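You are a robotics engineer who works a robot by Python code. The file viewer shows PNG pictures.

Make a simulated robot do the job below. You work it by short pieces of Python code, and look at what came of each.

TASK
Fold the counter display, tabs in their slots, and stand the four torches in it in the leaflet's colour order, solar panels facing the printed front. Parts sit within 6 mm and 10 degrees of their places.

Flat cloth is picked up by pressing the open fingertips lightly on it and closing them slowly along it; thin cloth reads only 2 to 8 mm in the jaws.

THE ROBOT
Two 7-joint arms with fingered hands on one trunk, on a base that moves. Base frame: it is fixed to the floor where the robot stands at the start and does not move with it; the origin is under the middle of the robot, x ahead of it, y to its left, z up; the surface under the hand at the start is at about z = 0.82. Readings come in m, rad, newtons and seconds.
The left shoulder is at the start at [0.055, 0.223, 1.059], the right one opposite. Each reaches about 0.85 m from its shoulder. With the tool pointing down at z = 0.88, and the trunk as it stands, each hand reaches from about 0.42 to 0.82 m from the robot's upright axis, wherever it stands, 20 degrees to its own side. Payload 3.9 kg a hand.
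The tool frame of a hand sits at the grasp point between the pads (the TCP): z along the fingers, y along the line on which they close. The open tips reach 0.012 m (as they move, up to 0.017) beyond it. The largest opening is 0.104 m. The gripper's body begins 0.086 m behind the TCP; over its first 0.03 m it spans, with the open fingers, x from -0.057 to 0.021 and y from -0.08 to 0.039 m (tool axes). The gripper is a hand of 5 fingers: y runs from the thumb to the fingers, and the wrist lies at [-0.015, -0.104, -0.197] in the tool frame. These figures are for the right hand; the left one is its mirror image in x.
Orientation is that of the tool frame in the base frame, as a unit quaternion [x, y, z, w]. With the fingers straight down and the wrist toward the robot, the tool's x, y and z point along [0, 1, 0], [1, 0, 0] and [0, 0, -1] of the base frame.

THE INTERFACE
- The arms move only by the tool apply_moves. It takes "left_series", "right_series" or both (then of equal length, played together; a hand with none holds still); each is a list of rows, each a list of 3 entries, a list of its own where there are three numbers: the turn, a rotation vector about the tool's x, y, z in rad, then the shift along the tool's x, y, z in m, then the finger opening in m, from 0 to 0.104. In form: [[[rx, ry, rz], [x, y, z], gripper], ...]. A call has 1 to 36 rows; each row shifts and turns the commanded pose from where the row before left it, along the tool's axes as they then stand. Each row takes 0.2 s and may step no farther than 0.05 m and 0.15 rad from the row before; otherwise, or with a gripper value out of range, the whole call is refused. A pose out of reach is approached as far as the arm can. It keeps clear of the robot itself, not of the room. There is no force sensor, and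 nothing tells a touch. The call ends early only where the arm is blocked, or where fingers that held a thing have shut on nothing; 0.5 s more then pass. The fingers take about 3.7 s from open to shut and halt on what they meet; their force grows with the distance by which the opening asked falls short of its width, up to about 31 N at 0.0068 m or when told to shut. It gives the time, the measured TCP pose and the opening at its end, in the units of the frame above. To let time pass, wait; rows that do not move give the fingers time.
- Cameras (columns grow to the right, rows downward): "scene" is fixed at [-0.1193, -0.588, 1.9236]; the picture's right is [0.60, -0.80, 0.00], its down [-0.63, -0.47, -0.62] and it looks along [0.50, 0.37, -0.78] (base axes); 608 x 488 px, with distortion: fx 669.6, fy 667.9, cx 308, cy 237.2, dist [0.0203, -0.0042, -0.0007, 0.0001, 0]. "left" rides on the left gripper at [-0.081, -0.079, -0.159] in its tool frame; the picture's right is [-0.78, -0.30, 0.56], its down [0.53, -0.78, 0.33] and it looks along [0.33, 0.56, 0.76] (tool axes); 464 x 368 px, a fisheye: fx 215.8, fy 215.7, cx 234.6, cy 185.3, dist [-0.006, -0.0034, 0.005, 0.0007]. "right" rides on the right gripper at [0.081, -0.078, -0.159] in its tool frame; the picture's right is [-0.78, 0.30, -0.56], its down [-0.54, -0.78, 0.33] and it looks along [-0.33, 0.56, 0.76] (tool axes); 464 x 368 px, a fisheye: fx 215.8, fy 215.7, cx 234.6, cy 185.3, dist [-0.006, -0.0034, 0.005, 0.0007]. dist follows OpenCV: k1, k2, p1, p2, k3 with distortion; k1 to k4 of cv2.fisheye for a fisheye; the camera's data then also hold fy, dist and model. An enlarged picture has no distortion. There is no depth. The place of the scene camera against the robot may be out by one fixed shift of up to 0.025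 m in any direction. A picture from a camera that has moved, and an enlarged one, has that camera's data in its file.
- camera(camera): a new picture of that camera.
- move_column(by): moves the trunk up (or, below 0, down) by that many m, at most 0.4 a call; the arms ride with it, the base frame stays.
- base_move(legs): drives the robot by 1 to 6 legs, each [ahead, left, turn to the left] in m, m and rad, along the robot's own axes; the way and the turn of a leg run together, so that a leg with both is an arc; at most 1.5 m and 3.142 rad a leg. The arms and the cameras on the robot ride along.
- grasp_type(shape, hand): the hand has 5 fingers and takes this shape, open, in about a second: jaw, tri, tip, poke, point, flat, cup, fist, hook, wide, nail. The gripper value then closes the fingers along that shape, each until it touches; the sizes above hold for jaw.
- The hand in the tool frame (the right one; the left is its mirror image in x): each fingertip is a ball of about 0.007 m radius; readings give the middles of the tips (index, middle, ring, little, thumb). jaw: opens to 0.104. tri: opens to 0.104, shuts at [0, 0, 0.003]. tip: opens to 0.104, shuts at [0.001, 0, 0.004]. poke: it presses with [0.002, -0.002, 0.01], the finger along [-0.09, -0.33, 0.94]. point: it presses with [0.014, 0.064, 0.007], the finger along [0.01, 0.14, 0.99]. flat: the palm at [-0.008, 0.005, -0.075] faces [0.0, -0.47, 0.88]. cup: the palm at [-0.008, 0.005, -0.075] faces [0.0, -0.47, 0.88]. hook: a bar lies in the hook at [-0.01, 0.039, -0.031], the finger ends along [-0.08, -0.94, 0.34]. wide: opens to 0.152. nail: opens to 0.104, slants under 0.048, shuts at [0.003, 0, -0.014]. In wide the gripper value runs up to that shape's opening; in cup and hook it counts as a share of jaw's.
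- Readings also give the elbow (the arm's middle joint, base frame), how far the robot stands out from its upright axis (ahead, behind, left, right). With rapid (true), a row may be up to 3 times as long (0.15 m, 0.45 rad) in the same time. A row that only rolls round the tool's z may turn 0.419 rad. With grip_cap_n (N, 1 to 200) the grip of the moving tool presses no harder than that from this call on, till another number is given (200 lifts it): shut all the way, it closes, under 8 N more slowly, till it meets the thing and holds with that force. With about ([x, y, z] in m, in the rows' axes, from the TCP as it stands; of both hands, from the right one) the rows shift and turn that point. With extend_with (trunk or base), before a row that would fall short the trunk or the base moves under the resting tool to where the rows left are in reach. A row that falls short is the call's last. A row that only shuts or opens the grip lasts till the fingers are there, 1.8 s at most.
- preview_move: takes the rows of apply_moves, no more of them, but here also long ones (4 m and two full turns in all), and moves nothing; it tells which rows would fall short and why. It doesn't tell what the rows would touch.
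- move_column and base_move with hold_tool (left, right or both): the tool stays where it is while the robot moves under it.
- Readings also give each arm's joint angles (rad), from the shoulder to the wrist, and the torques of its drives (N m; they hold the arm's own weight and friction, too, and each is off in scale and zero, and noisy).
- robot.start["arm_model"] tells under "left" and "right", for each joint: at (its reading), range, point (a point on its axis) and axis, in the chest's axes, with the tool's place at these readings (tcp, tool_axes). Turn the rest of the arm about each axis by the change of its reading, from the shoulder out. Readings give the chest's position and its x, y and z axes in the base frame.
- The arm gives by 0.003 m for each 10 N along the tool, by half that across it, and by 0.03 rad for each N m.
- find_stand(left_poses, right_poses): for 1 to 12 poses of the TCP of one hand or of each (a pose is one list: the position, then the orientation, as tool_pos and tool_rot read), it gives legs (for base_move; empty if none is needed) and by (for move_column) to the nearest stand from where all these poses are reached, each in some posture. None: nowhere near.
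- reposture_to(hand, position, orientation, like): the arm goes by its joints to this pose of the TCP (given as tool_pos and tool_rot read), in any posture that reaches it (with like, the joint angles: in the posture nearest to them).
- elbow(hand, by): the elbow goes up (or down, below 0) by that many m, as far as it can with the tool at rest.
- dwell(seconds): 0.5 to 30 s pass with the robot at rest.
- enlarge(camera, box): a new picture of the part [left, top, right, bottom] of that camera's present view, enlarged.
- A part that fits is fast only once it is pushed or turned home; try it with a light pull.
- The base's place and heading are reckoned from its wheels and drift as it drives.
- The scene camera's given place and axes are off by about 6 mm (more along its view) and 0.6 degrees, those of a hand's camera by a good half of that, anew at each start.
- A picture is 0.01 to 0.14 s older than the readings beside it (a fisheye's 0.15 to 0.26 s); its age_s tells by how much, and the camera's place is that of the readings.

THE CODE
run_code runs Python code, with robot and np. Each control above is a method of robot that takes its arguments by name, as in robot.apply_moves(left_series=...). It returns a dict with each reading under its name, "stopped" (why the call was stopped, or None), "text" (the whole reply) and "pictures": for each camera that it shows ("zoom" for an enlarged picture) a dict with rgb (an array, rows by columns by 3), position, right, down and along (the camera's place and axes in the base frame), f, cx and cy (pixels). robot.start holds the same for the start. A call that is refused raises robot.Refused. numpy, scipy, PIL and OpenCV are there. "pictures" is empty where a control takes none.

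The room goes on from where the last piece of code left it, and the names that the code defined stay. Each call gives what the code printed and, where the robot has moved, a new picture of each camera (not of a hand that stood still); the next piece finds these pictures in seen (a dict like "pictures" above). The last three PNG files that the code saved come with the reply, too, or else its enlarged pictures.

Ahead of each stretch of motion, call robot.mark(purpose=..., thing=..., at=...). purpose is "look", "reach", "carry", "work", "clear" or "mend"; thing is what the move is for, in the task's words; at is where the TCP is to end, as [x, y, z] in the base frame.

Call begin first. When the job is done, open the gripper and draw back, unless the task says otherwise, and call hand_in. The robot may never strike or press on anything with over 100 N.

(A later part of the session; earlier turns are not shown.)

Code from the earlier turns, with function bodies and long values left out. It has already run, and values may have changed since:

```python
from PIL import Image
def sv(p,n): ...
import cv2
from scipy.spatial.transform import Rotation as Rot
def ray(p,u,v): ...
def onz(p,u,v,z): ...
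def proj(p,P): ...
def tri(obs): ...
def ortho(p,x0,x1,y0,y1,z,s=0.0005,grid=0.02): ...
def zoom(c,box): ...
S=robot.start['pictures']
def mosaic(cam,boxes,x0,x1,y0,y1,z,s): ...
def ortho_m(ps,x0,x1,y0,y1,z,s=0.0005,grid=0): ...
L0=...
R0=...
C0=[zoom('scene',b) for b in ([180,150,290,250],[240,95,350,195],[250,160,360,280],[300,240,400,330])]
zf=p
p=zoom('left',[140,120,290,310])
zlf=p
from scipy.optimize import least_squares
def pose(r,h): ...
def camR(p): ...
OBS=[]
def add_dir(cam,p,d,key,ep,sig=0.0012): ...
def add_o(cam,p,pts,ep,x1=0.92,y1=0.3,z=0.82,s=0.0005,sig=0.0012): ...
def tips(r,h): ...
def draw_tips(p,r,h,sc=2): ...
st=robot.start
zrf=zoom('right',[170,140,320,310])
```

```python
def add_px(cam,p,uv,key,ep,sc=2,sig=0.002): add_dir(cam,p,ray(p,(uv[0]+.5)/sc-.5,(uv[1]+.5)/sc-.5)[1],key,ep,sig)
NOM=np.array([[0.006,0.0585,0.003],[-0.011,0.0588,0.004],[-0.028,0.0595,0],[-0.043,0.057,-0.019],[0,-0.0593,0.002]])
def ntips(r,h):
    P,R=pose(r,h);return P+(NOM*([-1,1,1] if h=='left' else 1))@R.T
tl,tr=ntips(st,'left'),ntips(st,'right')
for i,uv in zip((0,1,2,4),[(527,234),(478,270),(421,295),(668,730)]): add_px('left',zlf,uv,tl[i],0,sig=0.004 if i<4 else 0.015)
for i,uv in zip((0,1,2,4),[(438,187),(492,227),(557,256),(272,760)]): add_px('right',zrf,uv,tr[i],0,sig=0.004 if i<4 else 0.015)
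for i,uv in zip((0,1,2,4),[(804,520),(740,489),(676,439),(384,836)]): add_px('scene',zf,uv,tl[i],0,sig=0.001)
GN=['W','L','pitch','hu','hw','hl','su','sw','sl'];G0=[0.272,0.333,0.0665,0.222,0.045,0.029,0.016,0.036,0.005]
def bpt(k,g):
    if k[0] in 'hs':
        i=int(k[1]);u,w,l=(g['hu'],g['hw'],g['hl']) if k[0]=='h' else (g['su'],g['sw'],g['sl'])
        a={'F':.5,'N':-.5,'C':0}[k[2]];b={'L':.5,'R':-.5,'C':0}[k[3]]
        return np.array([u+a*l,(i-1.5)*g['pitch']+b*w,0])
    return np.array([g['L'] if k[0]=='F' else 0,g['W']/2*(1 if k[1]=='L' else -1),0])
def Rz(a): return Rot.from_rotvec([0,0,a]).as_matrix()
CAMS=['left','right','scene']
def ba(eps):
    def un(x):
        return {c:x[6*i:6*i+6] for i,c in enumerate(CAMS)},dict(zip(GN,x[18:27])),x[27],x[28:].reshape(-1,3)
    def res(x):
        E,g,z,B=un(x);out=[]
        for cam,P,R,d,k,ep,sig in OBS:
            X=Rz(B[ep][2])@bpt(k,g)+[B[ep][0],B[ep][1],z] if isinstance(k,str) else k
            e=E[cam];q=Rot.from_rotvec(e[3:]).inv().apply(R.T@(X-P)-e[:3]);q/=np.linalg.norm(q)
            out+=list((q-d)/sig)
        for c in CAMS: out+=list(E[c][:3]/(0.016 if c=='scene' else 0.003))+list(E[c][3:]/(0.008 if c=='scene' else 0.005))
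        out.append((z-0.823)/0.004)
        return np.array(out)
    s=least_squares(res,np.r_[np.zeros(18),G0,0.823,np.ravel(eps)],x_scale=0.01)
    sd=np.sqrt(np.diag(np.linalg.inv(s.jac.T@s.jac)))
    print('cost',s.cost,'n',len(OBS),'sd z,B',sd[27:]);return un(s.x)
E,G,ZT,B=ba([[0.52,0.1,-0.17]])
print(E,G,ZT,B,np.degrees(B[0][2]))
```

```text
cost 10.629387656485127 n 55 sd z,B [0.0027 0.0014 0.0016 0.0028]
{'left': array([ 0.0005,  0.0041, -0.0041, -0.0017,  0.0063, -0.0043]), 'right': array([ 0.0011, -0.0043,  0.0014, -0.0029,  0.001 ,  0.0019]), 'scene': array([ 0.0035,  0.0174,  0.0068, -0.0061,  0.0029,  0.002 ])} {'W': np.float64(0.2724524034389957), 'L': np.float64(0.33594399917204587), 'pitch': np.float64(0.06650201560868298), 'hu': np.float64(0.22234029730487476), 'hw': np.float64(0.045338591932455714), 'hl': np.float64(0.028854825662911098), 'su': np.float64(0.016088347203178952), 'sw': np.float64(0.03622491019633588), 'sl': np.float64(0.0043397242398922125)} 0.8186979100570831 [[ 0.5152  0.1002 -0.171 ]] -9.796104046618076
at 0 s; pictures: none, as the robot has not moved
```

```python
def corr(p,cam):
    q=dict(p);R=camR(p);e=E[cam];q['position']=np.array(p['position'])+R@e[:3];R2=R@Rot.from_rotvec(e[3:]).as_matrix()
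    q['right'],q['down'],q['along']=R2.T;return q
AM=st['arm_model']
def rodr(a,t):
    K=np.array([[0,-a[2],a[1]],[a[2],0,-a[0]],[-a[1],a[0],0]]);return np.eye(3)+np.sin(t)*K+(1-np.cos(t))*K@K
AMn={h:{k:np.array(v,float) for k,v in AM[h].items()} for h in AM}
for h in AMn:
    AMn[h]['axis']/=np.linalg.norm(AMn[h]['axis'],axis=1)[:,None]
def fk(h,q):
    m=AMn[h];R=np.eye(3);t=np.zeros(3);pts=[];axs=[]
    for i in range(7):
        pts.append(R@m['point'][i]+t);axs.append(R@m['axis'][i])
        Ri=rodr(m['axis'][i],q[i]-m['at'][i]);t=t+R@(m['point'][i]-Ri@m['point'][i]);R=R@Ri
    return R@m['tcp']+t,R@m['tool_axes'].T,np.array(pts),np.array(axs)
def logR(R): return Rot.from_matrix(R).as_rotvec()
def ik(h,P,R,q,it=30,null=0.15):
    m=AMn[h];lo,hi=m['range'].T;q=np.array(q,float)
    for k in range(it):
        p,r,pts,axs=fk(h,q);e=np.r_[P-p,0.3*logR(R@r.T)]
        J=np.vstack([np.cross(axs,p-pts).T,0.3*axs.T]);Ji=J.T@np.linalg.inv(J@J.T+1e-4*np.eye(6))
        dq=Ji@e
        if k<it-4: dq+=(np.eye(7)-Ji@J)@(-null*((q-(lo+hi)/2)/((hi-lo)/2))**3)
        n=np.abs(dq).max()
        if n>0.4:dq*=0.4/n
        q=np.clip(q+dq,lo+0.03,hi-0.03)
    p,r,pts,axs=fk(h,q)
    return q,np.linalg.norm(np.r_[P-p,0.3*logR(R@r.T)]),np.minimum(q-lo,hi-q).min(),pts
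CP0=np.array(st['chest position']);CR0=np.array(st['chest axes']).T
def chest(b,dz=0): return Rz(b[2])@CP0+[b[0],b[1],dz],Rz(b[2])@CR0
BO=np.array([B[0][0],B[0][1],ZT]);BR=Rz(B[0][2])
def bortho(ps,u0,u1,v0,v1,w=0,s=0.0005,O=None,R=None):
    O=BO if O is None else O;R=BR if R is None else R;qs=[]
    for p in ps:
        q=dict(p);q['position']=R.T@(p['position']-O)
        for k in('right','down','along'):q[k]=R.T@p[k]
        qs.append(q)
    return ortho_m(qs,u0,u1,v0,v1,w,s)
for ps,c in((L0,'left'),(C0,'scene'),(R0,'right')):
    im=bortho([corr(p,c) for p in ps],-0.08,0.42,-0.2,0.2)
    if c=='left':Image.fromarray(im).save('a.png')
    g=im[:,385:415].astype(float).mean((1,2))+im[:,520:545].astype(float).mean((1,2));g=np.convolve(g,np.ones(9)/9,'same')
    print(c,[round(0.42-(int((0.42-u)/0.0005)-20+np.argmin(g[int((0.42-u)/0.0005)-20:][:40]))*0.0005,4) for u in(0.106,0.177,0.268)])
C1,C2,C3=0.1065,0.1775,0.2675;TH=0.003;W2=G['W']/2
def chain(t1,t2,t3):
    a=np.radians(np.cumsum([t1,t2,t3]));d=[np.array([np.cos(x),0,np.sin(x)]) for x in a]
    p1=np.array([C1,0,-TH/2]);p2=p1+(C2-C1)*d[0];p3=p2+(C3-C2)*d[1]
    return p1,p2,p3,d[2],np.array([-d[2][2],0,d[2][0]])
V=np.array([0,1.,0])
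def gpose(ts,sg,gam,s=0.032,dep=0.014):
    p1,p2,p3,d,n=chain(*ts);y=sg*n;z=-V*np.cos(np.radians(gam))+d*np.sin(np.radians(gam))
    return p3+s*d+V*(W2-dep),np.stack([np.cross(y,z),y,z],1)
TS=[(t,0,0) for t in range(0,91,30)]+[(90,t,0) for t in (30,60)]+[(90,75,15),(90,80,40),(90,85,65),(90,90,90),(90,90,110)]
def track(h,poses,b,q0,dz=0,O=None,Rb=None):
    O=BO if O is None else O;Rb=BR if Rb is None else Rb
    cp,cr=chest(b,dz);q=q0;out=[]
    for i,(P,R) in enumerate(poses):
        q,e,mg,pts=ik(h,cr.T@(O+Rb@P-cp),cr.T@Rb@R,q,it=30 if i==0 else 12)
        out.append((q,e,mg,(pts@cr.T+cp-O)@Rb))
        if e>0.004:break
    return out
import time;t0=time.time();rng=np.random.default_rng(0)
def stand(u,v,a): p=BO+BR@[u,v,0];return (p[0],p[1],B[0][2]+np.radians(a))
for sg in(1,-1):
  for gam in (0,20):
    for s_ in [(-0.33,0.1,0),(-0.33,0.3,-20),(-0.25,0.4,-35),(-0.2,0.5,-50),(-0.1,0.55,-65)]:
        best=None
        for k in range(4):
            lo,hi=AMn['left']['range'].T;q0=np.r_[0.6,0.7,0,1.3,rng.uniform(lo[4:],hi[4:])]
            o=track('left',[gpose(t,sg,gam) for t in TS],stand(*s_),q0)
            sc=(sum(x[1]<0.004 for x in o),min(x[2] for x in o))
            if best is None or sc>best[0]:best=(sc,o)
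        print(sg,gam,s_,best[0],best[1][0][0].round(1),best[1][-1][0].round(1))
print(time.time()-t0)
```

```text
left [np.float64(0.1065), np.float64(0.1765), np.float64(0.2675)]
scene [np.float64(0.106), np.float64(0.1755), np.float64(0.267)]
right [np.float64(0.106), np.float64(0.1755), np.float64(0.2675)]
1 0 (-0.33, 0.1, 0) (np.int64(0), np.float64(0.3998828853722196)) [ 1.1  0.2 -1.   0.5 -0.   1.6  1.1] [ 1.1  0.2 -1.   0.5 -0.   1.6  1.1]
1 0 (-0.33, 0.3, -20) (np.int64(0), np.float64(0.41319274113345084)) [ 0.9  0.1 -0.2  0.4 -0.7  1.5  1.1] [ 0.9  0.1 -0.2  0.4 -0.7  1.5  1.1]
1 0 (-0.25, 0.4, -35) (np.int64(9), np.float64(0.029999999999999805)) [ 0.6 -0.1  0.3  1.   2.1 -1.3 -1.9] [ 1.4  0.1 -2.3  2.2 -0.5 -2.  -2.8]
1 0 (-0.2, 0.5, -50) (np.int64(9), np.float64(0.030000000000000027)) [ 0.5 -0.1  0.4  1.2  2.1 -1.2 -2. ] [ 1.8 -0.3 -2.4  2.   0.2 -2.  -2.2]
1 0 (-0.1, 0.55, -65) (np.int64(9), np.float64(0.02999999999999997)) [ 0.2  0.5 -0.4  1.5  0.3  0.8  0.2] [ 1.9 -0.4 -2.4  1.9  0.8 -2.  -1.9]
1 20 (-0.33, 0.1, 0) (np.int64(8), np.float64(0.029999999999999805)) [ 1.   0.1 -0.9  0.4  0.   1.5  0.9] [ 0.8  1.  -1.   2.5 -2.3  0.8 -1. ]
1 20 (-0.33, 0.3, -20) (np.int64(8), np.float64(0.029999999999999805)) [ 0.8  0.2 -0.6  0.8 -0.   1.1  0.7] [ 1.1  0.6 -1.4  2.5 -2.8  1.3 -0.3]
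1 20 (-0.25, 0.4, -35) (np.int64(10), np.float64(0.030000000000000027)) [ 0.4 -0.3  0.3  1.3  2.1 -1.1 -2.1] [ 1.9 -0.3 -2.5  2.3  0.2 -2.  -2.5]
1 20 (-0.2, 0.5, -50) (np.int64(10), np.float64(0.02999999999999997)) [ 0.3 -0.1  0.1  1.4 -0.5  0.8  0.6] [ 2.  -0.4 -2.4  2.1 -2.5  2.   0.7]
1 20 (-0.1, 0.55, -65) (np.int64(9), np.float64(0.02999999999999997)) [ 0.1 -0.1  0.1  1.6 -0.4  0.7  0.3] [ 2.  -0.4 -2.2  2.   0.9 -1.9 -2.2]
-1 0 (-0.33, 0.1, 0) (np.int64(11), np.float64(0.1270173620627162)) [ 1.2  0.3 -0.8  1.   1.7 -1.3  1.9] [ 0.9  0.7 -0.9  1.8 -0.8  1.4 -0.1]
-1 0 (-0.33, 0.3, -20) (np.int64(11), np.float64(0.1273133035153009)) [ 1.4  0.6 -1.4  1.3  2.  -0.7  2.2] [ 0.7  0.6 -0.8  1.9 -1.2  1.1  0.2]
-1 0 (-0.25, 0.4, -35) (np.int64(11), np.float64(0.06468492498956513)) [ 0.6  0.2 -0.2  1.7  0.9 -1.4  2.5] [ 1.7  0.7 -2.1  2.1 -2.1 -0.2  1.5]
-1 0 (-0.2, 0.5, -50) (np.int64(11), np.float64(0.19142487777752226)) [ 0.5 -0.1  0.2  1.8  0.5 -1.5  2.4] [ 0.8  0.6 -1.1  2.1 -2.1  0.4  1.1]
-1 0 (-0.1, 0.55, -65) (np.int64(3), np.float64(0.030000000000000027)) [ 0.9  1.  -1.1  2.1  0.5 -0.8 -2.4] [ 2.1  0.  -2.1  2.3  0.5 -2.  -2.3]
-1 20 (-0.33, 0.1, 0) (np.int64(11), np.float64(0.2553967335502545)) [ 0.8  0.  -0.1  1.4  0.9 -1.5  2.2] [ 1.1  0.8 -1.1  2.  -0.9  1.2  0.3]
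-1 20 (-0.33, 0.3, -20) (np.int64(11), np.float64(0.2552896360382282)) [ 0.7  0.1 -0.2  1.5  0.7 -1.3  2.5] [ 1.1  0.7 -1.1  2.  -1.3  0.9  0.7]
-1 20 (-0.25, 0.4, -35) (np.int64(11), np.float64(0.20119593064099917)) [ 0.5 -0.1 -0.   1.9  0.4 -1.4  2.7] [ 1.   0.6 -1.1  2.2 -1.9  0.8  1.3]
-1 20 (-0.2, 0.5, -50) (np.int64(4), np.float64(0.029999999999999805)) [ 1.   0.8 -1.   1.9  0.4 -1.  -2.3] [ 1.7  0.2 -2.2  2.1 -0.8 -2.  -3. ]
-1 20 (-0.1, 0.55, -65) (np.int64(11), np.float64(0.03861587808984113)) [ 0.3 -0.4  0.1  2.2 -0.1 -1.3  2.8] [ 1.8  0.5 -2.   2.3  0.2 -0.8 -0.1]
2.0239107608795166
at 0 s; pictures: a.png
```

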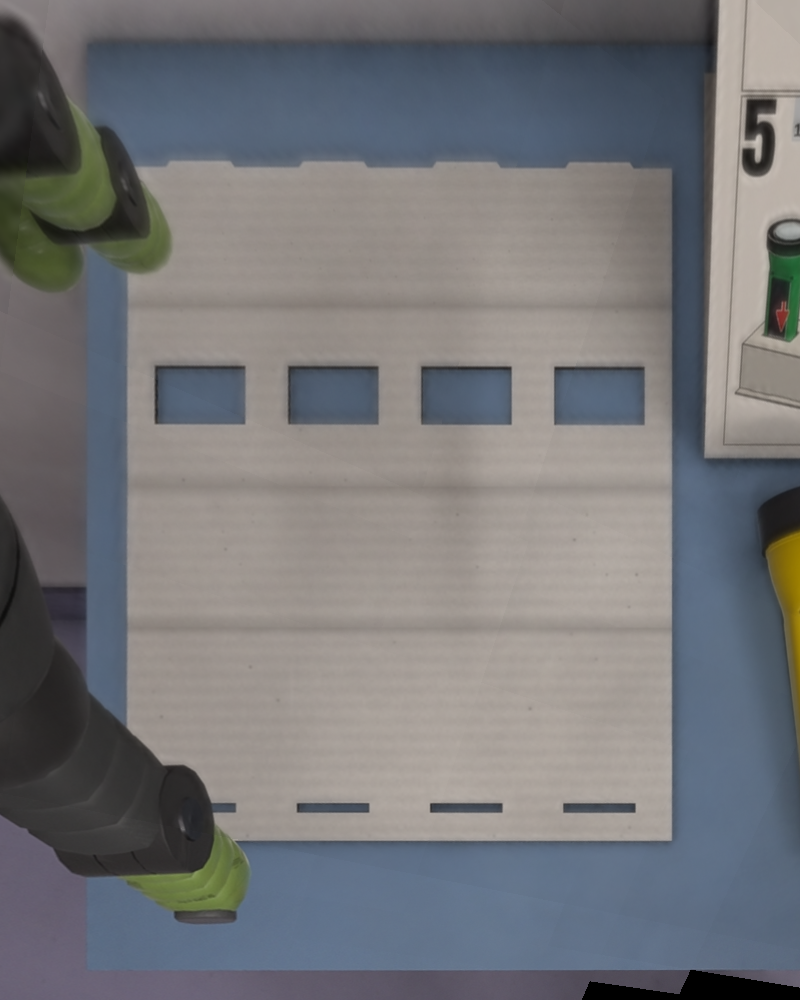

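```python
C1,C2,C3=0.1065,0.1765,0.2672
def lin(a,b,n): return [tuple(np.array(a)+(np.array(b)-np.array(a))*i/n) for i in range(1,n+1)]
TS=[(0,0,0)]+lin((0,0,0),(90,0,0),12)+lin((90,0,0),(90,80,0),10)+lin((90,80,0),(90,90,90),13)+lin((90,90,90),(90,90,120),4)
def shifted(i): return V*0.05*max(0,1-i/8)
Rr=np.stack([[-1,0,0],[0,1,0],[0,0,-1.]],1);Pr=np.array([0.045,-0.11-0.105,0])
for gam in (0,15,30):
  for s_ in [(-0.38,0.0,0),(-0.38,0.1,0),(-0.38,0.15,-10),(-0.38,0.25,-20),(-0.34,0.3,-30),(-0.34,0.2,-10),(-0.3,0.35,-30)]:
    ps=[(gpose(t,-1,gam,s=0.042)[0]+shifted(i),gpose(t,-1,gam)[1]) for i,t in enumerate(TS)]
    o=track('left',ps,stand(*s_),[0.8,0.3,-0.3,1.4,0.9,-1.5,2.2])
    orr=track('right',[(Pr,Rr)],stand(*s_),st['right_joint angles'])
    print(gam,s_,sum(x[1]<0.004 for x in o),len(TS),'R',round(orr[0][1],3),orr[0][0].round(1))
    if len(o)>30:
        for i in (0,6,12,18,24,30,35,39):
            if i<len(o):print('     ',round(sum(TS[i])),o[i][0].round(1),o[i][3][3].round(2))
```

```text
0.7] [-0.11  0.6  -0.08]
      232 [ 0.4  0.5 -0.8  1.9 -0.6  0.8  0.4] [ 0.01  0.61 -0.04]
      270 [ 0.7  0.7 -0.9  2.  -0.9  0.8  0.2] [0.08 0.62 0.02]
      300 [ 0.9  0.8 -1.1  2.1 -1.3  0.7  0.2] [0.12 0.62 0.07]
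15 (-0.38, 0.0, 0) 38 40 R 0.0 [-0.9  2.1  0.8  1.9  2.4 -0.8 -1.2]
      0 [ 1.1  0.4 -0.3  0.8  1.4 -1.5  1.8] [-0.06  0.33  0.08]
      45 [ 0.8  0.6 -0.3  1.6  1.5 -1.   1.7] [-0.13  0.39  0.04]
      90 [ 0.4  0.5 -0.   2.1  1.7 -0.7  1. ] [-0.24  0.38 -0.03]
      138 [ 0.2  0.1  0.2  2.   2.2 -1.2 -0.3] [-0.29  0.26 -0.08]
      185 [ 0.3  0.2  0.1  1.6  2.5 -1.7 -1.3] [-0.25  0.29 -0.07]
      232 [ 0.6  0.4 -0.2  1.5  2.4 -2.  -2.1] [-0.18  0.35 -0.03]
      270 [ 0.7  0.6 -0.4  1.6  2.2 -2.  -2.7] [-0.16  0.39  0.01]
15 (-0.38, 0.1, 0) 40 40 R 0.0 [-0.8  2.   0.7  1.8  2.4 -1.  -1.5]
      0 [ 1.1  0.2 -0.4  0.9  1.3 -1.4  2. ] [-0.06  0.4   0.07]
      45 [ 0.9  0.4 -0.5  1.6  1.2 -0.9  1.9] [-0.11  0.45  0.03]
      90 [ 0.5  0.5 -0.4  2.1  1.2 -0.4  1.4] [-0.2   0.47 -0.02]
      138 [ 0.2  0.1 -0.1  2.   2.1 -1.  -0.5] [-0.29  0.34 -0.09]
      185 [ 0.3  0.1 -0.2  1.7  2.3 -1.6 -1.4] [-0.24  0.36 -0.08]
      232 [ 0.6  0.3 -0.4  1.5  2.3 -1.8 -2.1] [-0.17  0.4  -0.04]
      270 [ 0.8  0.4 -0.5  1.6  2.1 -1.8 -2.6] [-0.14  0.44 -0.  ]
      300 [ 0.8  0.5 -0.6  1.8  1.9 -1.6 -3. ] [-0.13  0.47  0.02]
15 (-0.38, 0.15, -10) 40 40 R 0.0 [-1.1  2.2  0.9  1.5  2.5 -1.1 -1.6]
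      0 [ 0.9  0.4 -0.3  1.2  1.3 -1.3  2.1] [-0.04  0.44  0.04]
      45 [ 0.8  0.4 -0.3  1.8  1.  -1.   2.1] [-0.08  0.46  0.  ]
      90 [ 0.4  0.4 -0.2  2.2  0.9 -0.5  1.5] [-0.18  0.46 -0.05]
      138 [ 0.6  0.9 -0.9  2.1  0.7  0.6  1.1] [-0.15  0.58  0.04]
      185 [ 0.6  0.8 -1.   1.8  0.   1.1  0.9] [-0.13  0.55  0.03]
      232 [ 0.8  0.7 -1.   1.7 -0.4  1.3  0.6] [-0.09  0.54  0.05]
      270 [ 1.   0.8 -1.1  1.7 -0.7  1.3  0.3] [-0.06  0.55  0.09]
      300 [ 1.1  0.9 -1.1  1.9 -1.   1.1  0.1] [-0.06  0.57  0.12]
15 (-0.38, 0.25, -20) 40 40 R 0.05 [-1.1  2.5  0.9  1.   2.7 -1.4 -1.9]
      0 [ 0.8  0.4 -0.2  1.3  1.1 -1.3  2.3] [-0.02  0.48  0.01]
      45 [ 0.7  0.3 -0.2  1.9  0.7 -1.1  2.1] [-0.06  0.46 -0.02]
      90 [ 0.4  0.2 -0.3  2.3  0.5 -0.6  1.6] [-0.15  0.47 -0.07]
      138 [ 0.3  0.6 -0.7  2.1  0.5  0.4  1.1] [-0.13  0.58 -0.03]
      185 [ 0.6  0.7 -0.9  1.8  0.   0.9  0.8] [-0.08  0.58  0.  ]
      232 [ 0.8  0.7 -0.9  1.7 -0.4  1.1  0.6] [-0.03  0.58  0.04]
      270 [ 1.   0.8 -1.   1.8 -0.8  1.1  0.4] [-0.    0.58  0.08]
      300 [ 1.1  0.9 -1.1  2.  -1.1  0.9  0.3] [0.01 0.6  0.11]
15 (-0.34, 0.3, -30) 40 40 R 0.124 [-1.1  2.5  1.   0.7  2.7 -1.6 -2. ]
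      0 [ 0.6  0.4 -0.   1.6  1.  -1.3  2.5] [ 0.01  0.5  -0.03]
      45 [ 0.5  0.2 -0.   2.1  0.5 -1.2  2.2] [-0.03  0.45 -0.05]
      90 [ 0.2  0.1 -0.2  2.4  0.2 -0.7  1.7] [-0.13  0.47 -0.08]
      138 [ 0.1  0.4 -0.5  2.3  0.2  0.2  1.1] [-0.12  0.57 -0.06]
      185 [ 0.3  0.7 -0.7  2.  -0.1  0.8  0.8] [-0.03  0.6  -0.02]
      232 [ 0.6  0.8 -0.8  1.9 -0.5  0.9  0.6] [0.03 0.6  0.03]
      270 [ 0.8  0.9 -1.   2.  -0.9  0.8  0.5] [0.07 0.61 0.08]
      300 [ 1.   1.  -1.1  2.2 -1.4  0.8  0.6] [0.09 0.61 0.11]
15 (-0.34, 0.2, -10) 40 40 R 0.0 [-0.9  2.   0.8  1.5  2.5 -1.2 -1.7]
      0 [ 0.8  0.3 -0.3  1.4  1.2 -1.3  2.3] [-0.02  0.47  0.01]
      45 [ 0.7  0.3 -0.3  1.9  0.8 -1.   2.2] [-0.06  0.47 -0.02]
      90 [ 0.4  0.2 -0.4  2.3  0.6 -0.6  1.6] [-0.16  0.47 -0.07]
      138 [ 0.4  0.7 -0.8  2.2  0.5  0.4  1.1] [-0.13  0.58 -0.01]
      185 [ 0.6  0.7 -1.   1.9 -0.   1.   0.9] [-0.09  0.58  0.01]
      232 [ 0.8  0.7 -1.   1.8 -0.5  1.2  0.6] [-0.05  0.57  0.03]
      270 [ 1.   0.7 -1.1  1.9 -0.8  1.1  0.4] [-0.02  0.58  0.08]
      300 [ 1.1  0.8 -1.2  2.  -1.1  1.   0.3] [-0.01  0.59  0.11]
15 (-0.3, 0.35, -30) 40 40 R 0.112 [-1.1  2.5  0.9  0.6  2.7 -1.7 -2.1]
      0 [ 0.6  0.2 -0.   1.7  0.8 -1.4  2.6] [ 0.02  0.51 -0.04]
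      45 [ 0.5  0.  -0.1  2.1  0.3 -1.2  2.2] [-0.02  0.46 -0.06]
      90 [ 0.2  0.  -0.5  2.4 -0.1 -0.7  1.9] [-0.11  0.49 -0.08]
      138 [ 0.1  0.2 -0.6  2.2 -0.2  0.2  1.3] [-0.12  0.57 -0.08]
      185 [ 0.3  0.5 -0.8  2.  -0.2  0.7  0.8] [-0.01  0.6  -0.05]
      232 [ 0.6  0.7 -0.9  1.9 -0.6  0.7  0.6] [0.07 0.61 0.01]
      270 [ 0.9  0.8 -1.1  2.  -1.1  0.7  0.6] [0.12 0.61 0.07]
      300 [ 1.1  0.8 -1.2  2.2 -1.6  0.7  0.8] [0.15 0.61 0.11]
30 (-0.38, 0.0, 0) 27 40 R 0.0 [-0.9  2.1  0.8  1.9  2.4 -0.8 -1.2]
30 (-0.38, 0.1, 0) 40 40 R 0.0 [-0.8  2.   0.7  1.8  2.4 -1.  -1.5]
      0 [ 0.9  0.2 -0.3  1.2  1.1 -1.3  2.3] [-0.09  0.39  0.02]
      45 [ 0.7  0.2 -0.3  1.8  0.9 -0.9  2.1] [-0.14  0.39 -0.03]
      90 [ 0.6  0.6 -0.7  2.1  1.4  0.1  1.3] [-0.19  0.51  0.01]
      138 [ 0.8  0.7 -1.2  1.8  0.5  1.   1.5] [-0.16  0.53  0.04]
      185 [ 0.9  0.6 -1.1  1.5 -0.1  1.5  1.3] [-0.13  0.48  0.03]
      232 [ 1.1  0.6 -1.2  1.4 -0.4  1.6  0.8] [-0.09  0.49  0.08]
      270 [ 1.3  0.7 -1.3  1.6 -0.8  1.4  0.4] [-0.08  0.51  0.13]
      300 [ 1.4  0.8 -1.3  1.9 -1.1  1.2  0.3] [-0.09  0.54  0.16]
30 (-0.38, 0.15, -10) 40 40 R 0.0 [-1.1  2.2  0.9  1.5  2.5 -1.1 -1.6]
      0 [ 0.8  0.3 -0.1  1.4  0.9 -1.3  2.4] [-0.08  0.41 -0.01]
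      45 [ 0.6  0.2 -0.1  1.9  0.7 -0.9  2.1] [-0.13  0.38 -0.05]
      90 [ 0.3  0.4 -0.3  2.2  1.  -0.2  1.4] [-0.2   0.46 -0.06]
      138 [ 0.6  0.8 -1.   1.9  0.5  0.9  1.4] [-0.12  0.55  0.03]
      185 [ 0.8  0.7 -1.   1.6 -0.1  1.3  1.2] [-0.09  0.52  0.03]
      232 [ 1.   0.7 -1.1  1.6 -0.5  1.4  0.8] [-0.05  0.52  0.08]
      270 [ 1.2  0.8 -1.2  1.8 -0.8  1.3  0.5] [-0.04  0.54  0.13]
      300 [ 1.3  0.9 -1.2  2.  -1.2  1.1  0.5] [-0.05  0.56  0.15]
30 (-0.38, 0.25, -20) 40 40 R 0.05 [-1.1  2.5  0.9  1.   2.7 -1.4 -1.9]
      0 [ 0.7  0.2 -0.   1.5  0.7 -1.3  2.5] [-0.06  0.43 -0.03]
      45 [ 0.5  0.  -0.1  1.9  0.5 -1.   2.2] [-0.12  0.39 -0.06]
      90 [ 0.3  0.1 -0.3  2.2  0.6 -0.3  1.6] [-0.18  0.45 -0.08]
      138 [ 0.5  0.6 -0.9  1.9  0.5  0.7  1.2] [-0.09  0.57 -0.01]
      185 [ 0.7  0.6 -1.   1.6 -0.   1.1  1.1] [-0.04  0.55  0.02]
      232 [ 1.   0.7 -1.1  1.6 -0.5  1.2  0.8] [0.   0.56 0.07]
      270 [ 1.2  0.8 -1.2  1.8 -0.9  1.1  0.7] [0.02 0.57 0.12]
      300 [ 1.3  0.8 -1.2  2.  -1.3  1.   0.7] [0.03 0.58 0.15]
30 (-0.34, 0.3, -30) 40 40 R 0.124 [-1.1  2.5  1.   0.7  2.7 -1.6 -2. ]
      0 [ 0.5  0.1  0.2  1.8  0.6 -1.4  2.6] [-0.05  0.42 -0.06]
      45 [ 0.4 -0.1  0.   2.1  0.3 -1.   2.2] [-0.1   0.4  -0.07]
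      90 [ 0.1  0.  -0.3  2.3  0.2 -0.3  1.7] [-0.17  0.46 -0.09]
      138 [ 0.3  0.5 -0.6  2.1  0.4  0.6  1.2] [-0.06  0.57 -0.05]
      185 [ 0.6  0.7 -0.9  1.8 -0.1  1.   1. ] [0.02 0.58 0.  ]
      232 [ 0.8  0.8 -1.   1.9 -0.5  1.   0.8] [0.07 0.58 0.06]
      270 [ 1.1  0.9 -1.1  2.  -1.   0.9  0.9] [0.1  0.59 0.11]
      300 [ 1.2  0.9 -1.2  2.2 -1.6  0.9  1.1] [0.11 0.58 0.14]
30 (-0.34, 0.2, -10) 40 40 R 0.0 [-0.9  2.   0.8  1.5  2.5 -1.2 -1.7]
      0 [ 0.7  0.2 -0.2  1.6  0.8 -1.3  2.5] [-0.06  0.43 -0.03]
      45 [ 0.5  0.  -0.2  2.   0.5 -1.   2.2] [-0.11  0.39 -0.06]
      90 [ 0.3  0.2 -0.4  2.2  0.7 -0.3  1.6] [-0.19  0.45 -0.08]
      138 [ 0.6  0.6 -1.   2.   0.5  0.7  1.3] [-0.09  0.57 -0.01]
      185 [ 0.8  0.6 -1.1  1.7 -0.1  1.2  1.1] [-0.05  0.55  0.01]
      232 [ 1.   0.6 -1.1  1.7 -0.5  1.3  0.8] [-0.01  0.55  0.06]
      270 [ 1.2  0.7 -1.2  1.9 -0.9  1.1  0.7] [0.01 0.57 0.11]
      300 [ 1.3  0.8 -1.3  2.1 -1.3  1.   0.7] [0.02 0.58 0.14]
30 (-0.3, 0.35, -30) 40 40 R 0.112 [-1.1  2.5  0.9  0.6  2.7 -1.7 -2.1]
      0 [ 0.5 -0.1  0.1  1.9  0.4 -1.4  2.6] [-0.04  0.44 -0.06]
      45 [ 0.4 -0.2 -0.1  2.1  0.1 -1.   2.3] [-0.09  0.42 -0.07]
      90 [ 0.1 -0.1 -0.4  2.2 -0.1 -0.3  1.8] [-0.16  0.47 -0.08]
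      138 [ 0.3  0.3 -0.7  2.   0.2  0.5  1.2] [-0.06  0.57 -0.07]
      185 [ 0.6  0.5 -1.   1.8 -0.1  0.8  0.9] [ 0.05  0.59 -0.02]
      232 [ 0.9  0.7 -1.1  1.9 -0.6  0.8  0.9] [0.12 0.59 0.05]
      270 [ 1.2  0.7 -1.3  2.  -1.2  0.7  1. ] [0.15 0.59 0.11]
      300 [ 1.3  0.7 -1.3  2.2 -1.8  0.9  1.3] [0.17 0.57 0.14]
at 0 s; pictures: none, as the robot has not moved
```

```python
last=dict(st)
def upd(r,show=True):
    global last
    last={**last,**r}
    if r.get('stopped'):print('STOPPED',r['stopped'])
    if show: print(r['text'])
    return r
def drive(b):
    x,y,h=last['robot x, y, heading'];d=Rz(-h)[:2,:2]@(np.array(b[:2])-[x,y]);t=b[2]-h
    M=np.array([[np.sin(t),-(1-np.cos(t))],[1-np.cos(t),np.sin(t)]])/t if abs(t)>1e-4 else np.eye(2)
    a=np.linalg.solve(M,d);return upd(robot.base_move(legs=[[float(a[0]),float(a[1]),float(t)]]))
BO0,BR0=BO.copy(),BR.copy()
b=stand(-0.37,0.12,-4)
robot.mark(purpose='reach',thing='counter display',at=[0.70,0.207,1.109])
r=drive(b)
print({k:v for k,v in r['pictures']['scene'].items() if k!='rgb'})
```

```text
t: 2.9
left_tool_pos: [0.7008, 0.203, 1.1098]
left_tool_rot: [0.788, 0.616, 0.0, -0.002]
left_grip_width: 0.1036
left_shape: jaw
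left_fingertips: [[-0.0056, 0.0579, 0.003], [0.0115, 0.0588, 0.0041], [0.0278, 0.0601, -0.0001], [0.0431, 0.0569, -0.0182], [0.0003, -0.0591, 0.0024]]
left_joint angles: [2.065, 0.38, -1.216, 1.581, -1.861, 1.801, -2.025]
left_joint torques: [15.22, 0.16, 6.07, -1.37, -0.65, -0.57, -0.14]
left_elbow: [0.5876, 0.5137, 1.1684]
right_tool_pos: [0.5006, -0.2248, 1.0748]
right_tool_rot: [0.788, 0.615, 0.001, 0.0]
right_grip_width: 0.1038
right_shape: jaw
right_fingertips: [[0.006, 0.0584, 0.003], [-0.0108, 0.0587, 0.004], [-0.0286, 0.0582, 0.0002], [-0.0426, 0.0572, -0.0191], [0.0003, -0.0591, 0.0015]]
right_joint angles: [0.246, 1.948, 0.332, 1.874, 1.813, -1.241, 0.428]
right_joint torques: [5.68, 12.24, 6.84, -2.95, -0.41, 0.76, 0.14]
right_elbow: [0.1054, -0.2451, 1.1873]
trunk travel left (down, up): [-0.182, 0.209]
robot x, y, heading: [0.176, 0.2789, -0.248]
stands out: [0.607, 0.421, 0.399, 0.602]
chest position: [0.1885, 0.2732, 1.0644]
chest axes: [[0.9582, -0.2393, -0.1567], [0.2426, 0.9701, 0.0018], [0.1516, -0.0398, 0.9876]]
Traceback (most recent call last):
  File "code10", line 16, in <module>
    print({k:v for k,v in r['pictures']['scene'].items() if k!='rgb'})
                          ~~~~~~~~~~~~~^^^^^^^^^
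KeyError: 'scene'
at 3 s; pictures: scene, right, left
```

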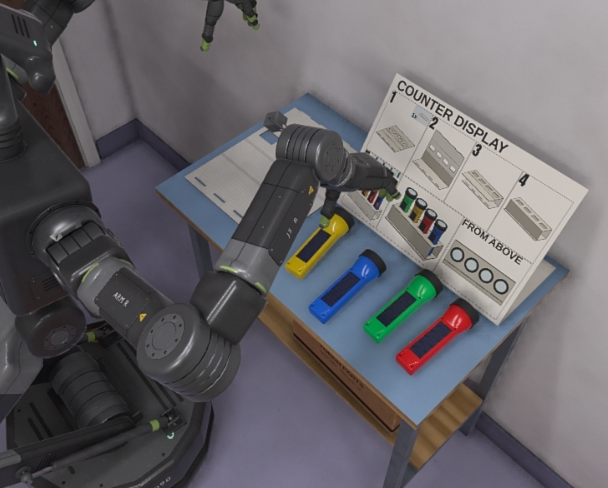

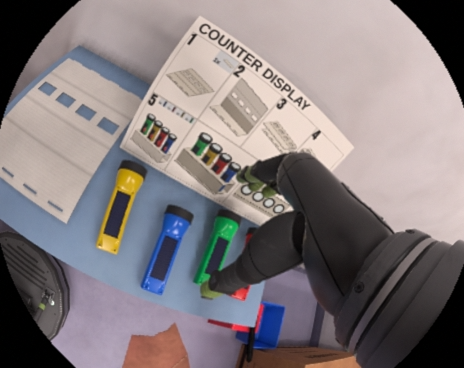

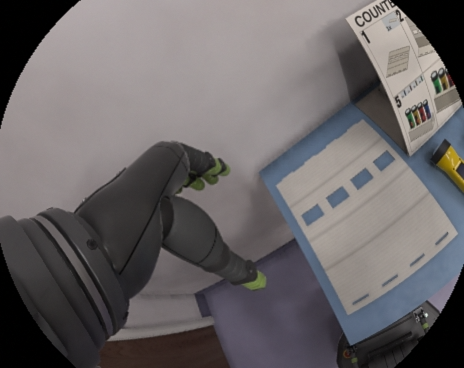

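```python
L1=[zoom('left',b) for b in ([255,140,345,230],[325,105,415,195],[305,225,400,320],[375,175,464,275],[285,175,385,275])]
R1=[zoom('right',b) for b in ([0,140,90,230],[10,50,100,140],[60,55,150,145],[50,120,150,220],[85,155,185,255],[125,200,225,300],[0,90,80,170])]
C1s=[zoom('scene',b) for b in ([175,150,285,255],[275,195,385,285],[300,240,400,330],[355,260,455,350],[390,290,490,380])]
for n,ps,c in (('a',L1,'left'),('b',R1,'right')):
    Image.fromarray(bortho([corr(p,c) for p in ps],-0.08,0.42,-0.2,0.2)).save(n+'.png')
Image.fromarray(bortho([corr(p,'scene') for p in C1s],-0.08,0.25,-0.65,-0.1,w=0.03)).save('c.png')
print({k:v for k,v in C1s[0].items() if k!='rgb'})
```

```text
{'position': array([-0.1193, -0.588 ,  1.9236]), 'right': array([ 0.5972, -0.8021,  0.    ]), 'down': array([-0.6275, -0.4672, -0.6229]), 'along': array([ 0.4996,  0.372 , -0.7823]), 'f': 3095.4, 'cx': 664.3, 'cy': 403.8, 'age_s': 0.024}
at 3 s; pictures: a.png, b.png, c.png
```

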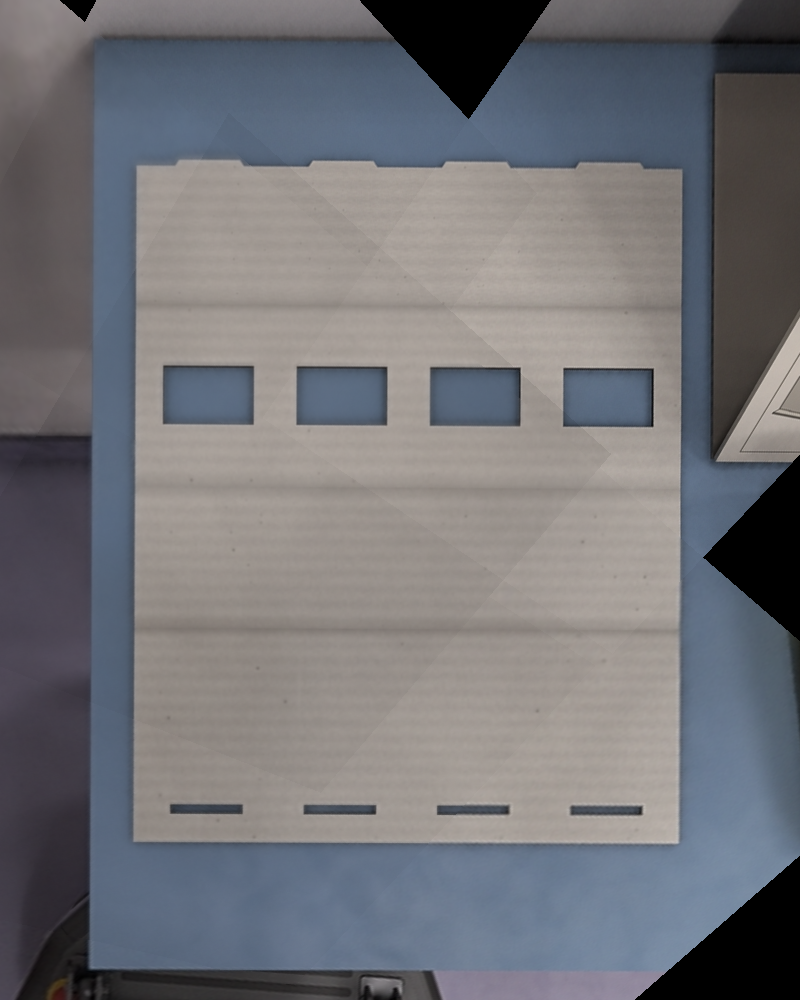

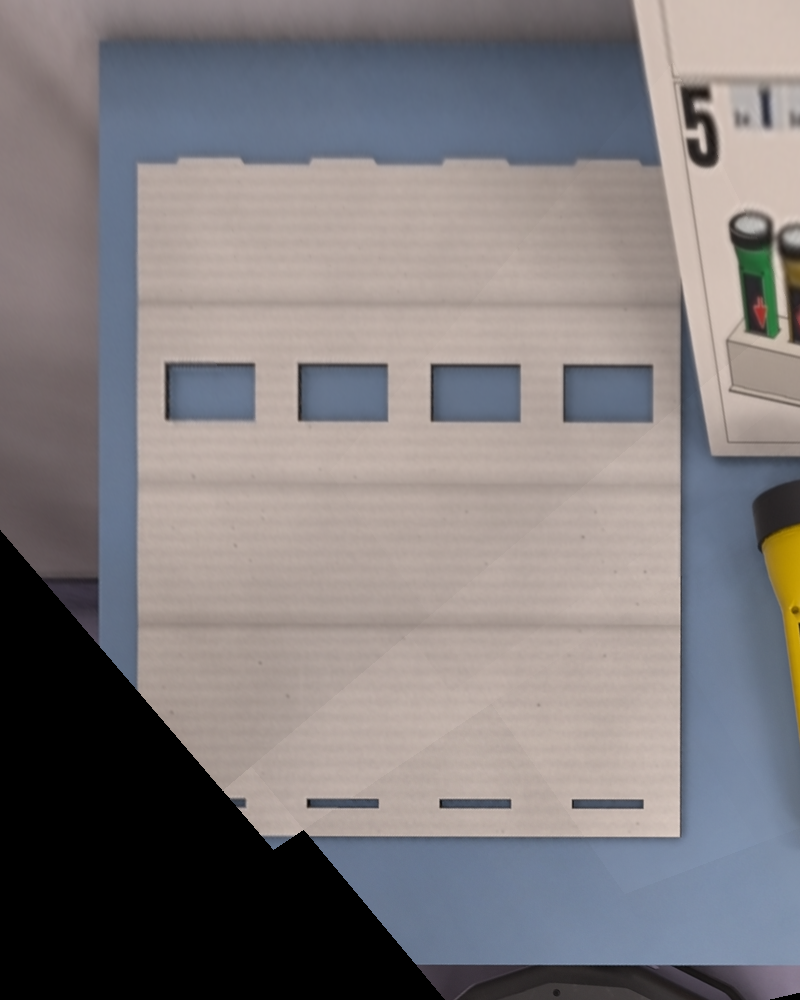

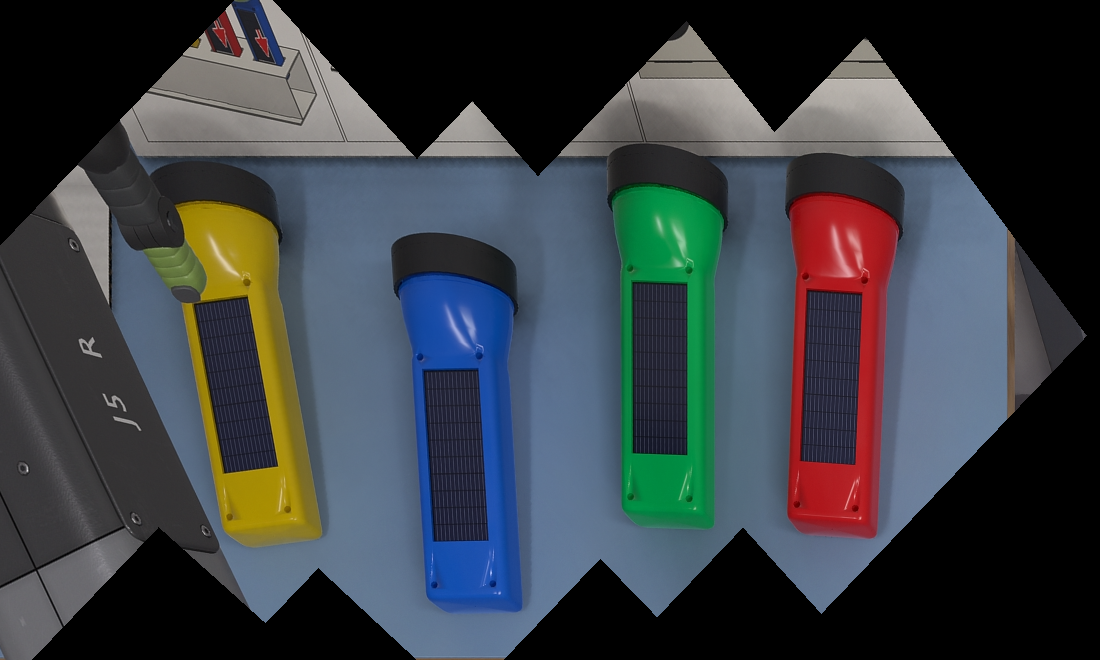

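```python
def add_b(cam,p,pts,ep,u1=0.42,v1=0.2,w=0,s=0.0005,sig=0.0012):
    q=corr(p,cam)
    for k,(c,r) in pts.items():
        d=BO+BR@[u1-r*s,v1-c*s,w]-q['position'];d/=np.linalg.norm(d)
        OBS.append((cam,np.array(p['position'],float),camR(p),camR(q).T@d,k,ep,sig))
add_b('left',L1[0],dict(NL=(133.5,841),NR=(679,843),FL=(136.5,165.5),FR=(682,169),h3FL=(163,365.5),h3NR=(253.5,424.5),h0FL=(563,368),h0NR=(653.5,426.5),s3FL=(170,803.5),s3NR=(243,813),s0FL=(570,805.5),s0NR=(643,815)),1)
add_b('right',R1[0],dict(NR=(680,836.5),FL=(137,163.5),h3FL=(165,363),h3NR=(255,420.5),h0FL=(563,364.5),h0NR=(653,422),s2FL=(306.5,798.5),s2NR=(379,807.5),s0FL=(572,799.5),s0NR=(644,808.5)),1)
E,G,ZT,B=ba([B[0],B[0]])
print(E,ZT,B,np.degrees(B[:,2]))
BO0=np.r_[B[0][:2],ZT];BR0=Rz(B[0][2]);BO=np.r_[B[1][:2],ZT];BR=Rz(B[1][2])
TO,TR=BO.copy(),BR.copy()   # table frame in present odometry
def corr(p,cam):
    q=dict(p);R=camR(p);e=E[cam];P=np.array(p['position'])+R@e[:3];R2=R@Rot.from_rotvec(e[3:]).as_matrix()
    if cam=='scene': P=TO+TR@BR0.T@(P-BO0);R2=TR@BR0.T@R2
    q['position']=P;q['right'],q['down'],q['along']=R2.T;return q
robot.mark(purpose='reach',thing='counter display base panel',at=list(map(float,BO+BR@[0.03,-0.21,0.0])))
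r=upd(robot.grasp_type(shape='flat',hand='right'))
```

```text
cost 22.41419028043506 n 77 sd z,B [0.0026 0.0013 0.0013 0.0024 0.0009 0.0008 0.0024]
{'left': array([ 0.0008,  0.0041, -0.002 , -0.0017,  0.0047, -0.0073]), 'right': array([ 0.0005, -0.0046, -0.0003, -0.0041,  0.0033,  0.0026]), 'scene': array([ 0.0032,  0.0177,  0.0087, -0.0054,  0.0034,  0.0007])} 0.8180586744851219 [[ 0.5161  0.1007 -0.1694]
 [ 0.5161  0.0968 -0.1732]] [-9.7069 -9.9212]
t: 3.8
left_tool_pos: [0.7013, 0.2033, 1.1096]
left_tool_rot: [0.788, 0.616, 0.0, -0.002]
left_grip_width: 0.1036
left_shape: jaw
left_fingertips: [[-0.0056, 0.0579, 0.003], [0.0115, 0.0588, 0.0041], [0.0278, 0.0601, -0.0001], [0.0431, 0.0569, -0.0182], [0.0003, -0.0591, 0.0024]]
left_joint angles: [2.065, 0.382, -1.216, 1.581, -1.861, 1.801, -2.026]
left_joint torques: [15.09, 0.09, 6.27, -1.19, -0.62, -0.56, -0.09]
left_elbow: [0.5876, 0.5137, 1.1684]
right_tool_pos: [0.501, -0.2244, 1.0749]
right_tool_rot: [0.788, 0.615, 0.0, -0.001]
right_grip_width: 0.0959
right_shape: flat
right_fingertips: [[0.0108, 0.0934, -0.0211], [-0.01, 0.103, -0.0176], [-0.032, 0.0949, -0.0216], [-0.053, 0.073, -0.0334], [0.0467, 0.0535, -0.0464]]
right_joint angles: [0.244, 1.95, 0.332, 1.874, 1.815, -1.239, 0.429]
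right_joint torques: [6.47, 12.25, 6.68, -3.16, -0.5, 0.79, 0.12]
right_elbow: [0.1072, -0.2443, 1.1898]
trunk travel left (down, up): [-0.182, 0.209]
robot x, y, heading: [0.176, 0.2788, -0.248]
stands out: [0.607, 0.421, 0.399, 0.602]
chest position: [0.1888, 0.2734, 1.0644]
chest axes: [[0.9582, -0.2394, -0.1569], [0.2426, 0.9701, 0.0015], [0.1519, -0.0395, 0.9876]]
at 4 s; pictures: scene, right
```

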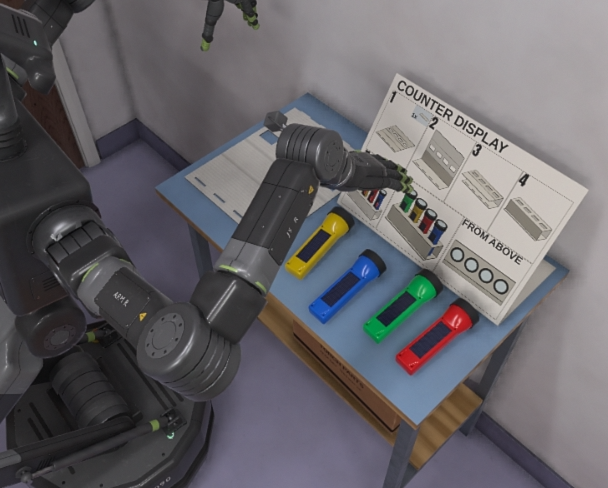

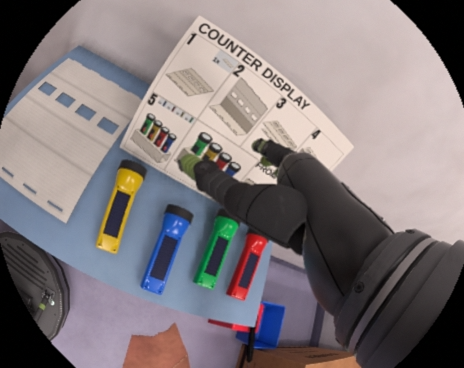

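```python
from scipy.spatial.transform import Slerp
def W(P,R=None): return (BO+BR@np.asarray(P,float)) if R is None else (BO+BR@np.asarray(P,float),BR@R)
def Bf(P): return (np.asarray(P)-BO)@BR
def Tf(P): return (np.asarray(P)-TO)@TR
CMD={h:pose(last,h) for h in('left','right')};GR={'left':0.104,'right':0.104}
def path(h,wps,v=0.035,w=0.12,n=None,start=None,smooth=True):
    P=[ (start or CMD[h])[0] ]+[np.asarray(a[0],float) for a in wps];Rs=[(start or CMD[h])[1]]+[a[1] for a in wps]
    g=[GR[h]]
    for a in wps:g.append(a[2] if len(a)>2 and a[2] is not None else g[-1])
    c=[max(np.linalg.norm(P[i+1]-P[i])/(wps[i][3] if len(wps[i])>3 else v),np.linalg.norm(logR(Rs[i].T@Rs[i+1]))/w,1e-3) for i in range(len(wps))]
    T=np.r_[0,np.cumsum(c)];n=n or int(np.ceil(T[-1]+(1.2 if smooth else 0)))
    sp=np.ones(n)
    if smooth and n>2: sp[0]=sp[-1]=0.45
    s=np.minimum(np.cumsum(sp)/sp.sum()*T[-1],T[-1]);sl=Slerp(T,Rot.from_matrix(Rs));P=np.array(P)
    return [(np.array([np.interp(x,T,P[:,k]) for k in range(3)]),sl(x).as_matrix(),g[min(np.searchsorted(T,x-1e-9),len(g)-1)]) for x in s]
def rows(h,ps,start=None):
    P,R=start or CMD[h];out=[]
    for p,r,g in ps:
        out.append([[float(a) for a in logR(R.T@r)],[float(a) for a in R.T@(p-P)],float(g)]);P,R=p,r
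    return out
def pad(left,right):
    d={h:list(p) for h,p in(('left',left),('right',right)) if p};n=max(len(p) for p in d.values())
    return {h:p+[p[-1]]*(n-len(p)) for h,p in d.items()},n
def prev(left=None,right=None):
    d,n=pad(left,right)
    idx=np.unique(np.linspace(0,n-1,min(n,36)).round().astype(int))
    r=robot.preview_move(**{h+'_series':rows(h,[p[i] for i in idx]) for h,p in d.items()});print('preview',n,r['text']);return r
def rep(h):
    P,R=pose(last,h)
    print(h,'B',Bf(P),'err(B,mm)',((P-CMD[h][0])@BR*1000).round(1),'rot err(B,deg)',np.degrees(logR(R@CMD[h][1].T)@BR).round(1),'grip',last[h+'_grip_width'],'\n   q',np.array(last[h+'_joint angles']),'tau',np.array(last[h+'_joint torques']),'elbow',Bf(last[h+'_elbow']))
def run(left=None,right=None,**kw):
    d,n=pad(left,right)
    for i in range(0,n,36):
        r=upd(robot.apply_moves(**{h+'_series':rows(h,p[i:i+36]) for h,p in d.items()},**kw),False)
        for h,p in d.items(): e=p[i:i+36][-1];CMD[h]=(e[0],e[1]);GR[h]=e[2]
        ex=[l for l in r['text'].split('\n') if not l.startswith(('left_','right_','t:','trunk','robot x','stands','chest'))]
        if ex:print(ex)
        if r['stopped']:
            for h in d: rep(h);CMD[h]=pose(last,h)
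            return False
    print('t',last['t'],'chest',np.array(last['chest position']))
    for h in d:rep(h)
    return True
def mark(p,t,at): robot.mark(purpose=p,thing=t,at=[float(a) for a in at])
def cur_chest(): return np.array(last['chest position']),np.array(last['chest axes']).T
def sim(h,ps,q=None,every=4,null=0.15):
    cp,cr=cur_chest();q=np.array(last[h+'_joint angles']) if q is None else q
    for i,a in enumerate(ps):
        q,e,mg,pts=ik(h,cr.T@(a[0]-cp),cr.T@a[1],q,it=12,null=null)
        if i%every==0 or i==len(ps)-1 or e>0.003:print(i,q.round(2),round(e,4),'elbow',Tf(cr@pts[3]+cp).round(2),'wrist',Tf(cr@pts[5]+cp).round(2))
    return q
def yz(y,z): y=np.array(y,float);z=np.array(z,float);z/=np.linalg.norm(z);y=y-z*(y@z);y/=np.linalg.norm(y);return np.stack([np.cross(y,z),y,z],1)
psi=np.radians(22);RH=yz([np.sin(psi),np.cos(psi),0],[0,0,-1]);MID=np.array([-0.01,0.103,-0.0176])
def hold(h,u=0.064,v=-0.100): return W(np.array([u,v,0.007+h])-RH@MID,RH)
pr=path('right',[hold(0.08),hold(0.02)])
prev(right=pr);sim('right',pr)
cp,cr=cur_chest()
PL,RL=W([0.16,0.33,0.22],gpose((0,0,0),-1,15)[1])
qL,e,mg,pts=ik('left',cr.T@(PL-cp),cr.T@RL,[1.1,0.3,-0.4,1.2,1.3,-1.4,2.0],null=0.02);print(qL,e)
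q0=np.array(last['left_joint angles'])
for s in np.linspace(0,1,9):
    p,r_,pts,_=fk('left',q0+(qL-q0)*s);print(Bf(cr@p+cp).round(3),Bf(cr@pts[5]+cp).round(3))
```

```text
preview 14 every row is in reach
right fingertips at the last pose, as now bent (base frame): [[0.537, -0.009, 0.85], [0.561, -0.011, 0.846], [0.575, -0.03, 0.85], [0.581, -0.06, 0.862], [0.486, -0.023, 0.875]]
0 [ 0.22  1.91  0.36  1.89  1.8  -1.24  0.39] 0.0 elbow [-0.34 -0.41  0.36] wrist [-0.06 -0.33  0.45]
4 [ 0.13  1.75  0.37  1.99  1.89 -1.15 -0.01] 0.0 elbow [-0.33 -0.43  0.31] wrist [-0.06 -0.33  0.38]
8 [-0.16  1.78  0.42  2.02  2.1  -1.   -0.53] 0.0 elbow [-0.31 -0.43  0.31] wrist [-0.03 -0.31  0.31]
12 [-0.57  1.87  0.52  2.01  2.22 -0.81 -0.95] 0.0 elbow [-0.27 -0.42  0.31] wrist [-0.01 -0.29  0.22]
13 [-0.62  1.87  0.52  2.    2.21 -0.77 -0.97] 0.0 elbow [-0.27 -0.42  0.31] wrist [-0.01 -0.29  0.21]
[ 0.9749  0.8491 -0.0913  1.73    1.768  -1.7154  2.5513] 6.738532172060163e-15
[0.163 0.138 0.293] [0.06 0.16 0.49]
[0.1   0.03  0.331] [0.08  0.199 0.477]
[0.078 0.019 0.458] [0.099 0.241 0.459]
[0.139 0.099 0.556] [0.114 0.287 0.438]
[0.236 0.202 0.555] [0.123 0.334 0.414]
[0.302 0.275 0.476] [0.126 0.382 0.389]
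[0.31  0.309 0.374] [0.122 0.429 0.364]
[0.261 0.319 0.283] [0.111 0.475 0.342]
[0.16 0.33 0.22] [0.095 0.517 0.324]
at 4 s; pictures: scene
```

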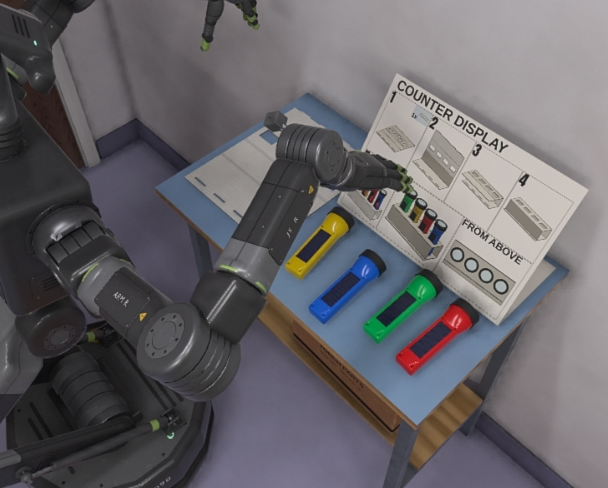

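```python
mark('reach','counter display base panel',hold(0.0)[0])
run(right=pr)
mark('reach','counter display tab panel',PL)
try:
    r=upd(robot.reposture_to(hand='left',position=[float(a) for a in PL],orientation=[float(a) for a in Rot.from_matrix(RL).as_quat()],like=[float(a) for a in qL]))
    CMD['left']=pose(last,'left')
except robot.Refused as e: print('refused',e)
R2=[zoom('right',b) for b in ([0,60,160,220],[100,20,260,180],[200,20,360,180],[100,120,260,280])]
Image.fromarray(bortho([corr(p,'right') for p in R2],-0.08,0.42,-0.2,0.2)).save('a.png')
```

```text
["right joints allow a turn about the tool's z of: [0.524, -2.793]"]
t 7.9 chest [0.189  0.2735 1.0644]
right B [ 0.0141 -0.1916  0.0105] err(B,mm) [-2.   0.1  1.1] rot err(B,deg) [ 0.1 -0.1  0.2] grip 0.0959 
   q [-0.545  1.892  0.438  2.016  2.243 -0.754 -0.988] tau [ 9.18  8.38  7.04 -0.96  0.51  0.4   0.09] elbow [-0.2675 -0.4171  0.3153]
t: 14.8
left_tool_pos: [0.7308, 0.3955, 1.0376]
left_tool_rot: [-0.031, 0.707, -0.706, 0.031]
left_grip_width: 0.1039
left_shape: jaw
left_fingertips: [[-0.0056, 0.0579, 0.003], [0.0115, 0.0588, 0.0041], [0.0278, 0.0601, -0.0001], [0.0431, 0.0569, -0.0182], [0.0003, -0.0591, 0.0024]]
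left_joint angles: [-0.482, 1.944, 0.661, 1.733, 2.674, -0.981, 2.004]
left_joint torques: [9.89, 9.05, 7.0, -1.65, 0.68, 0.13, -0.1]
left_elbow: [0.4411, 0.7508, 1.1563]
right_tool_pos: [0.4977, -0.0944, 0.83]
right_tool_rot: [0.273, 0.962, 0.0, 0.002]
right_grip_width: 0.0959
right_shape: flat
right_fingertips: [[0.0123, 0.0961, -0.0238], [-0.011, 0.1061, -0.0187], [-0.0331, 0.0978, -0.0242], [-0.0538, 0.0726, -0.0328], [0.0401, 0.0566, -0.047]]
right_joint angles: [-0.552, 1.89, 0.445, 2.012, 2.243, -0.757, -0.99]
right_joint torques: [8.72, 8.77, 6.77, -0.72, 0.4, 0.39, 0.07]
right_elbow: [0.1806, -0.2734, 1.1329]
trunk travel left (down, up): [-0.182, 0.209]
robot x, y, heading: [0.176, 0.2788, -0.248]
stands out: [0.528, 0.421, 0.596, 0.607]
chest position: [0.1895, 0.2738, 1.0659]
chest axes: [[0.9582, -0.2397, -0.1561], [0.2426, 0.9701, -0.0001], [0.1515, -0.0378, 0.9877]]
at 15 s; pictures: scene, right, left, a.png
```

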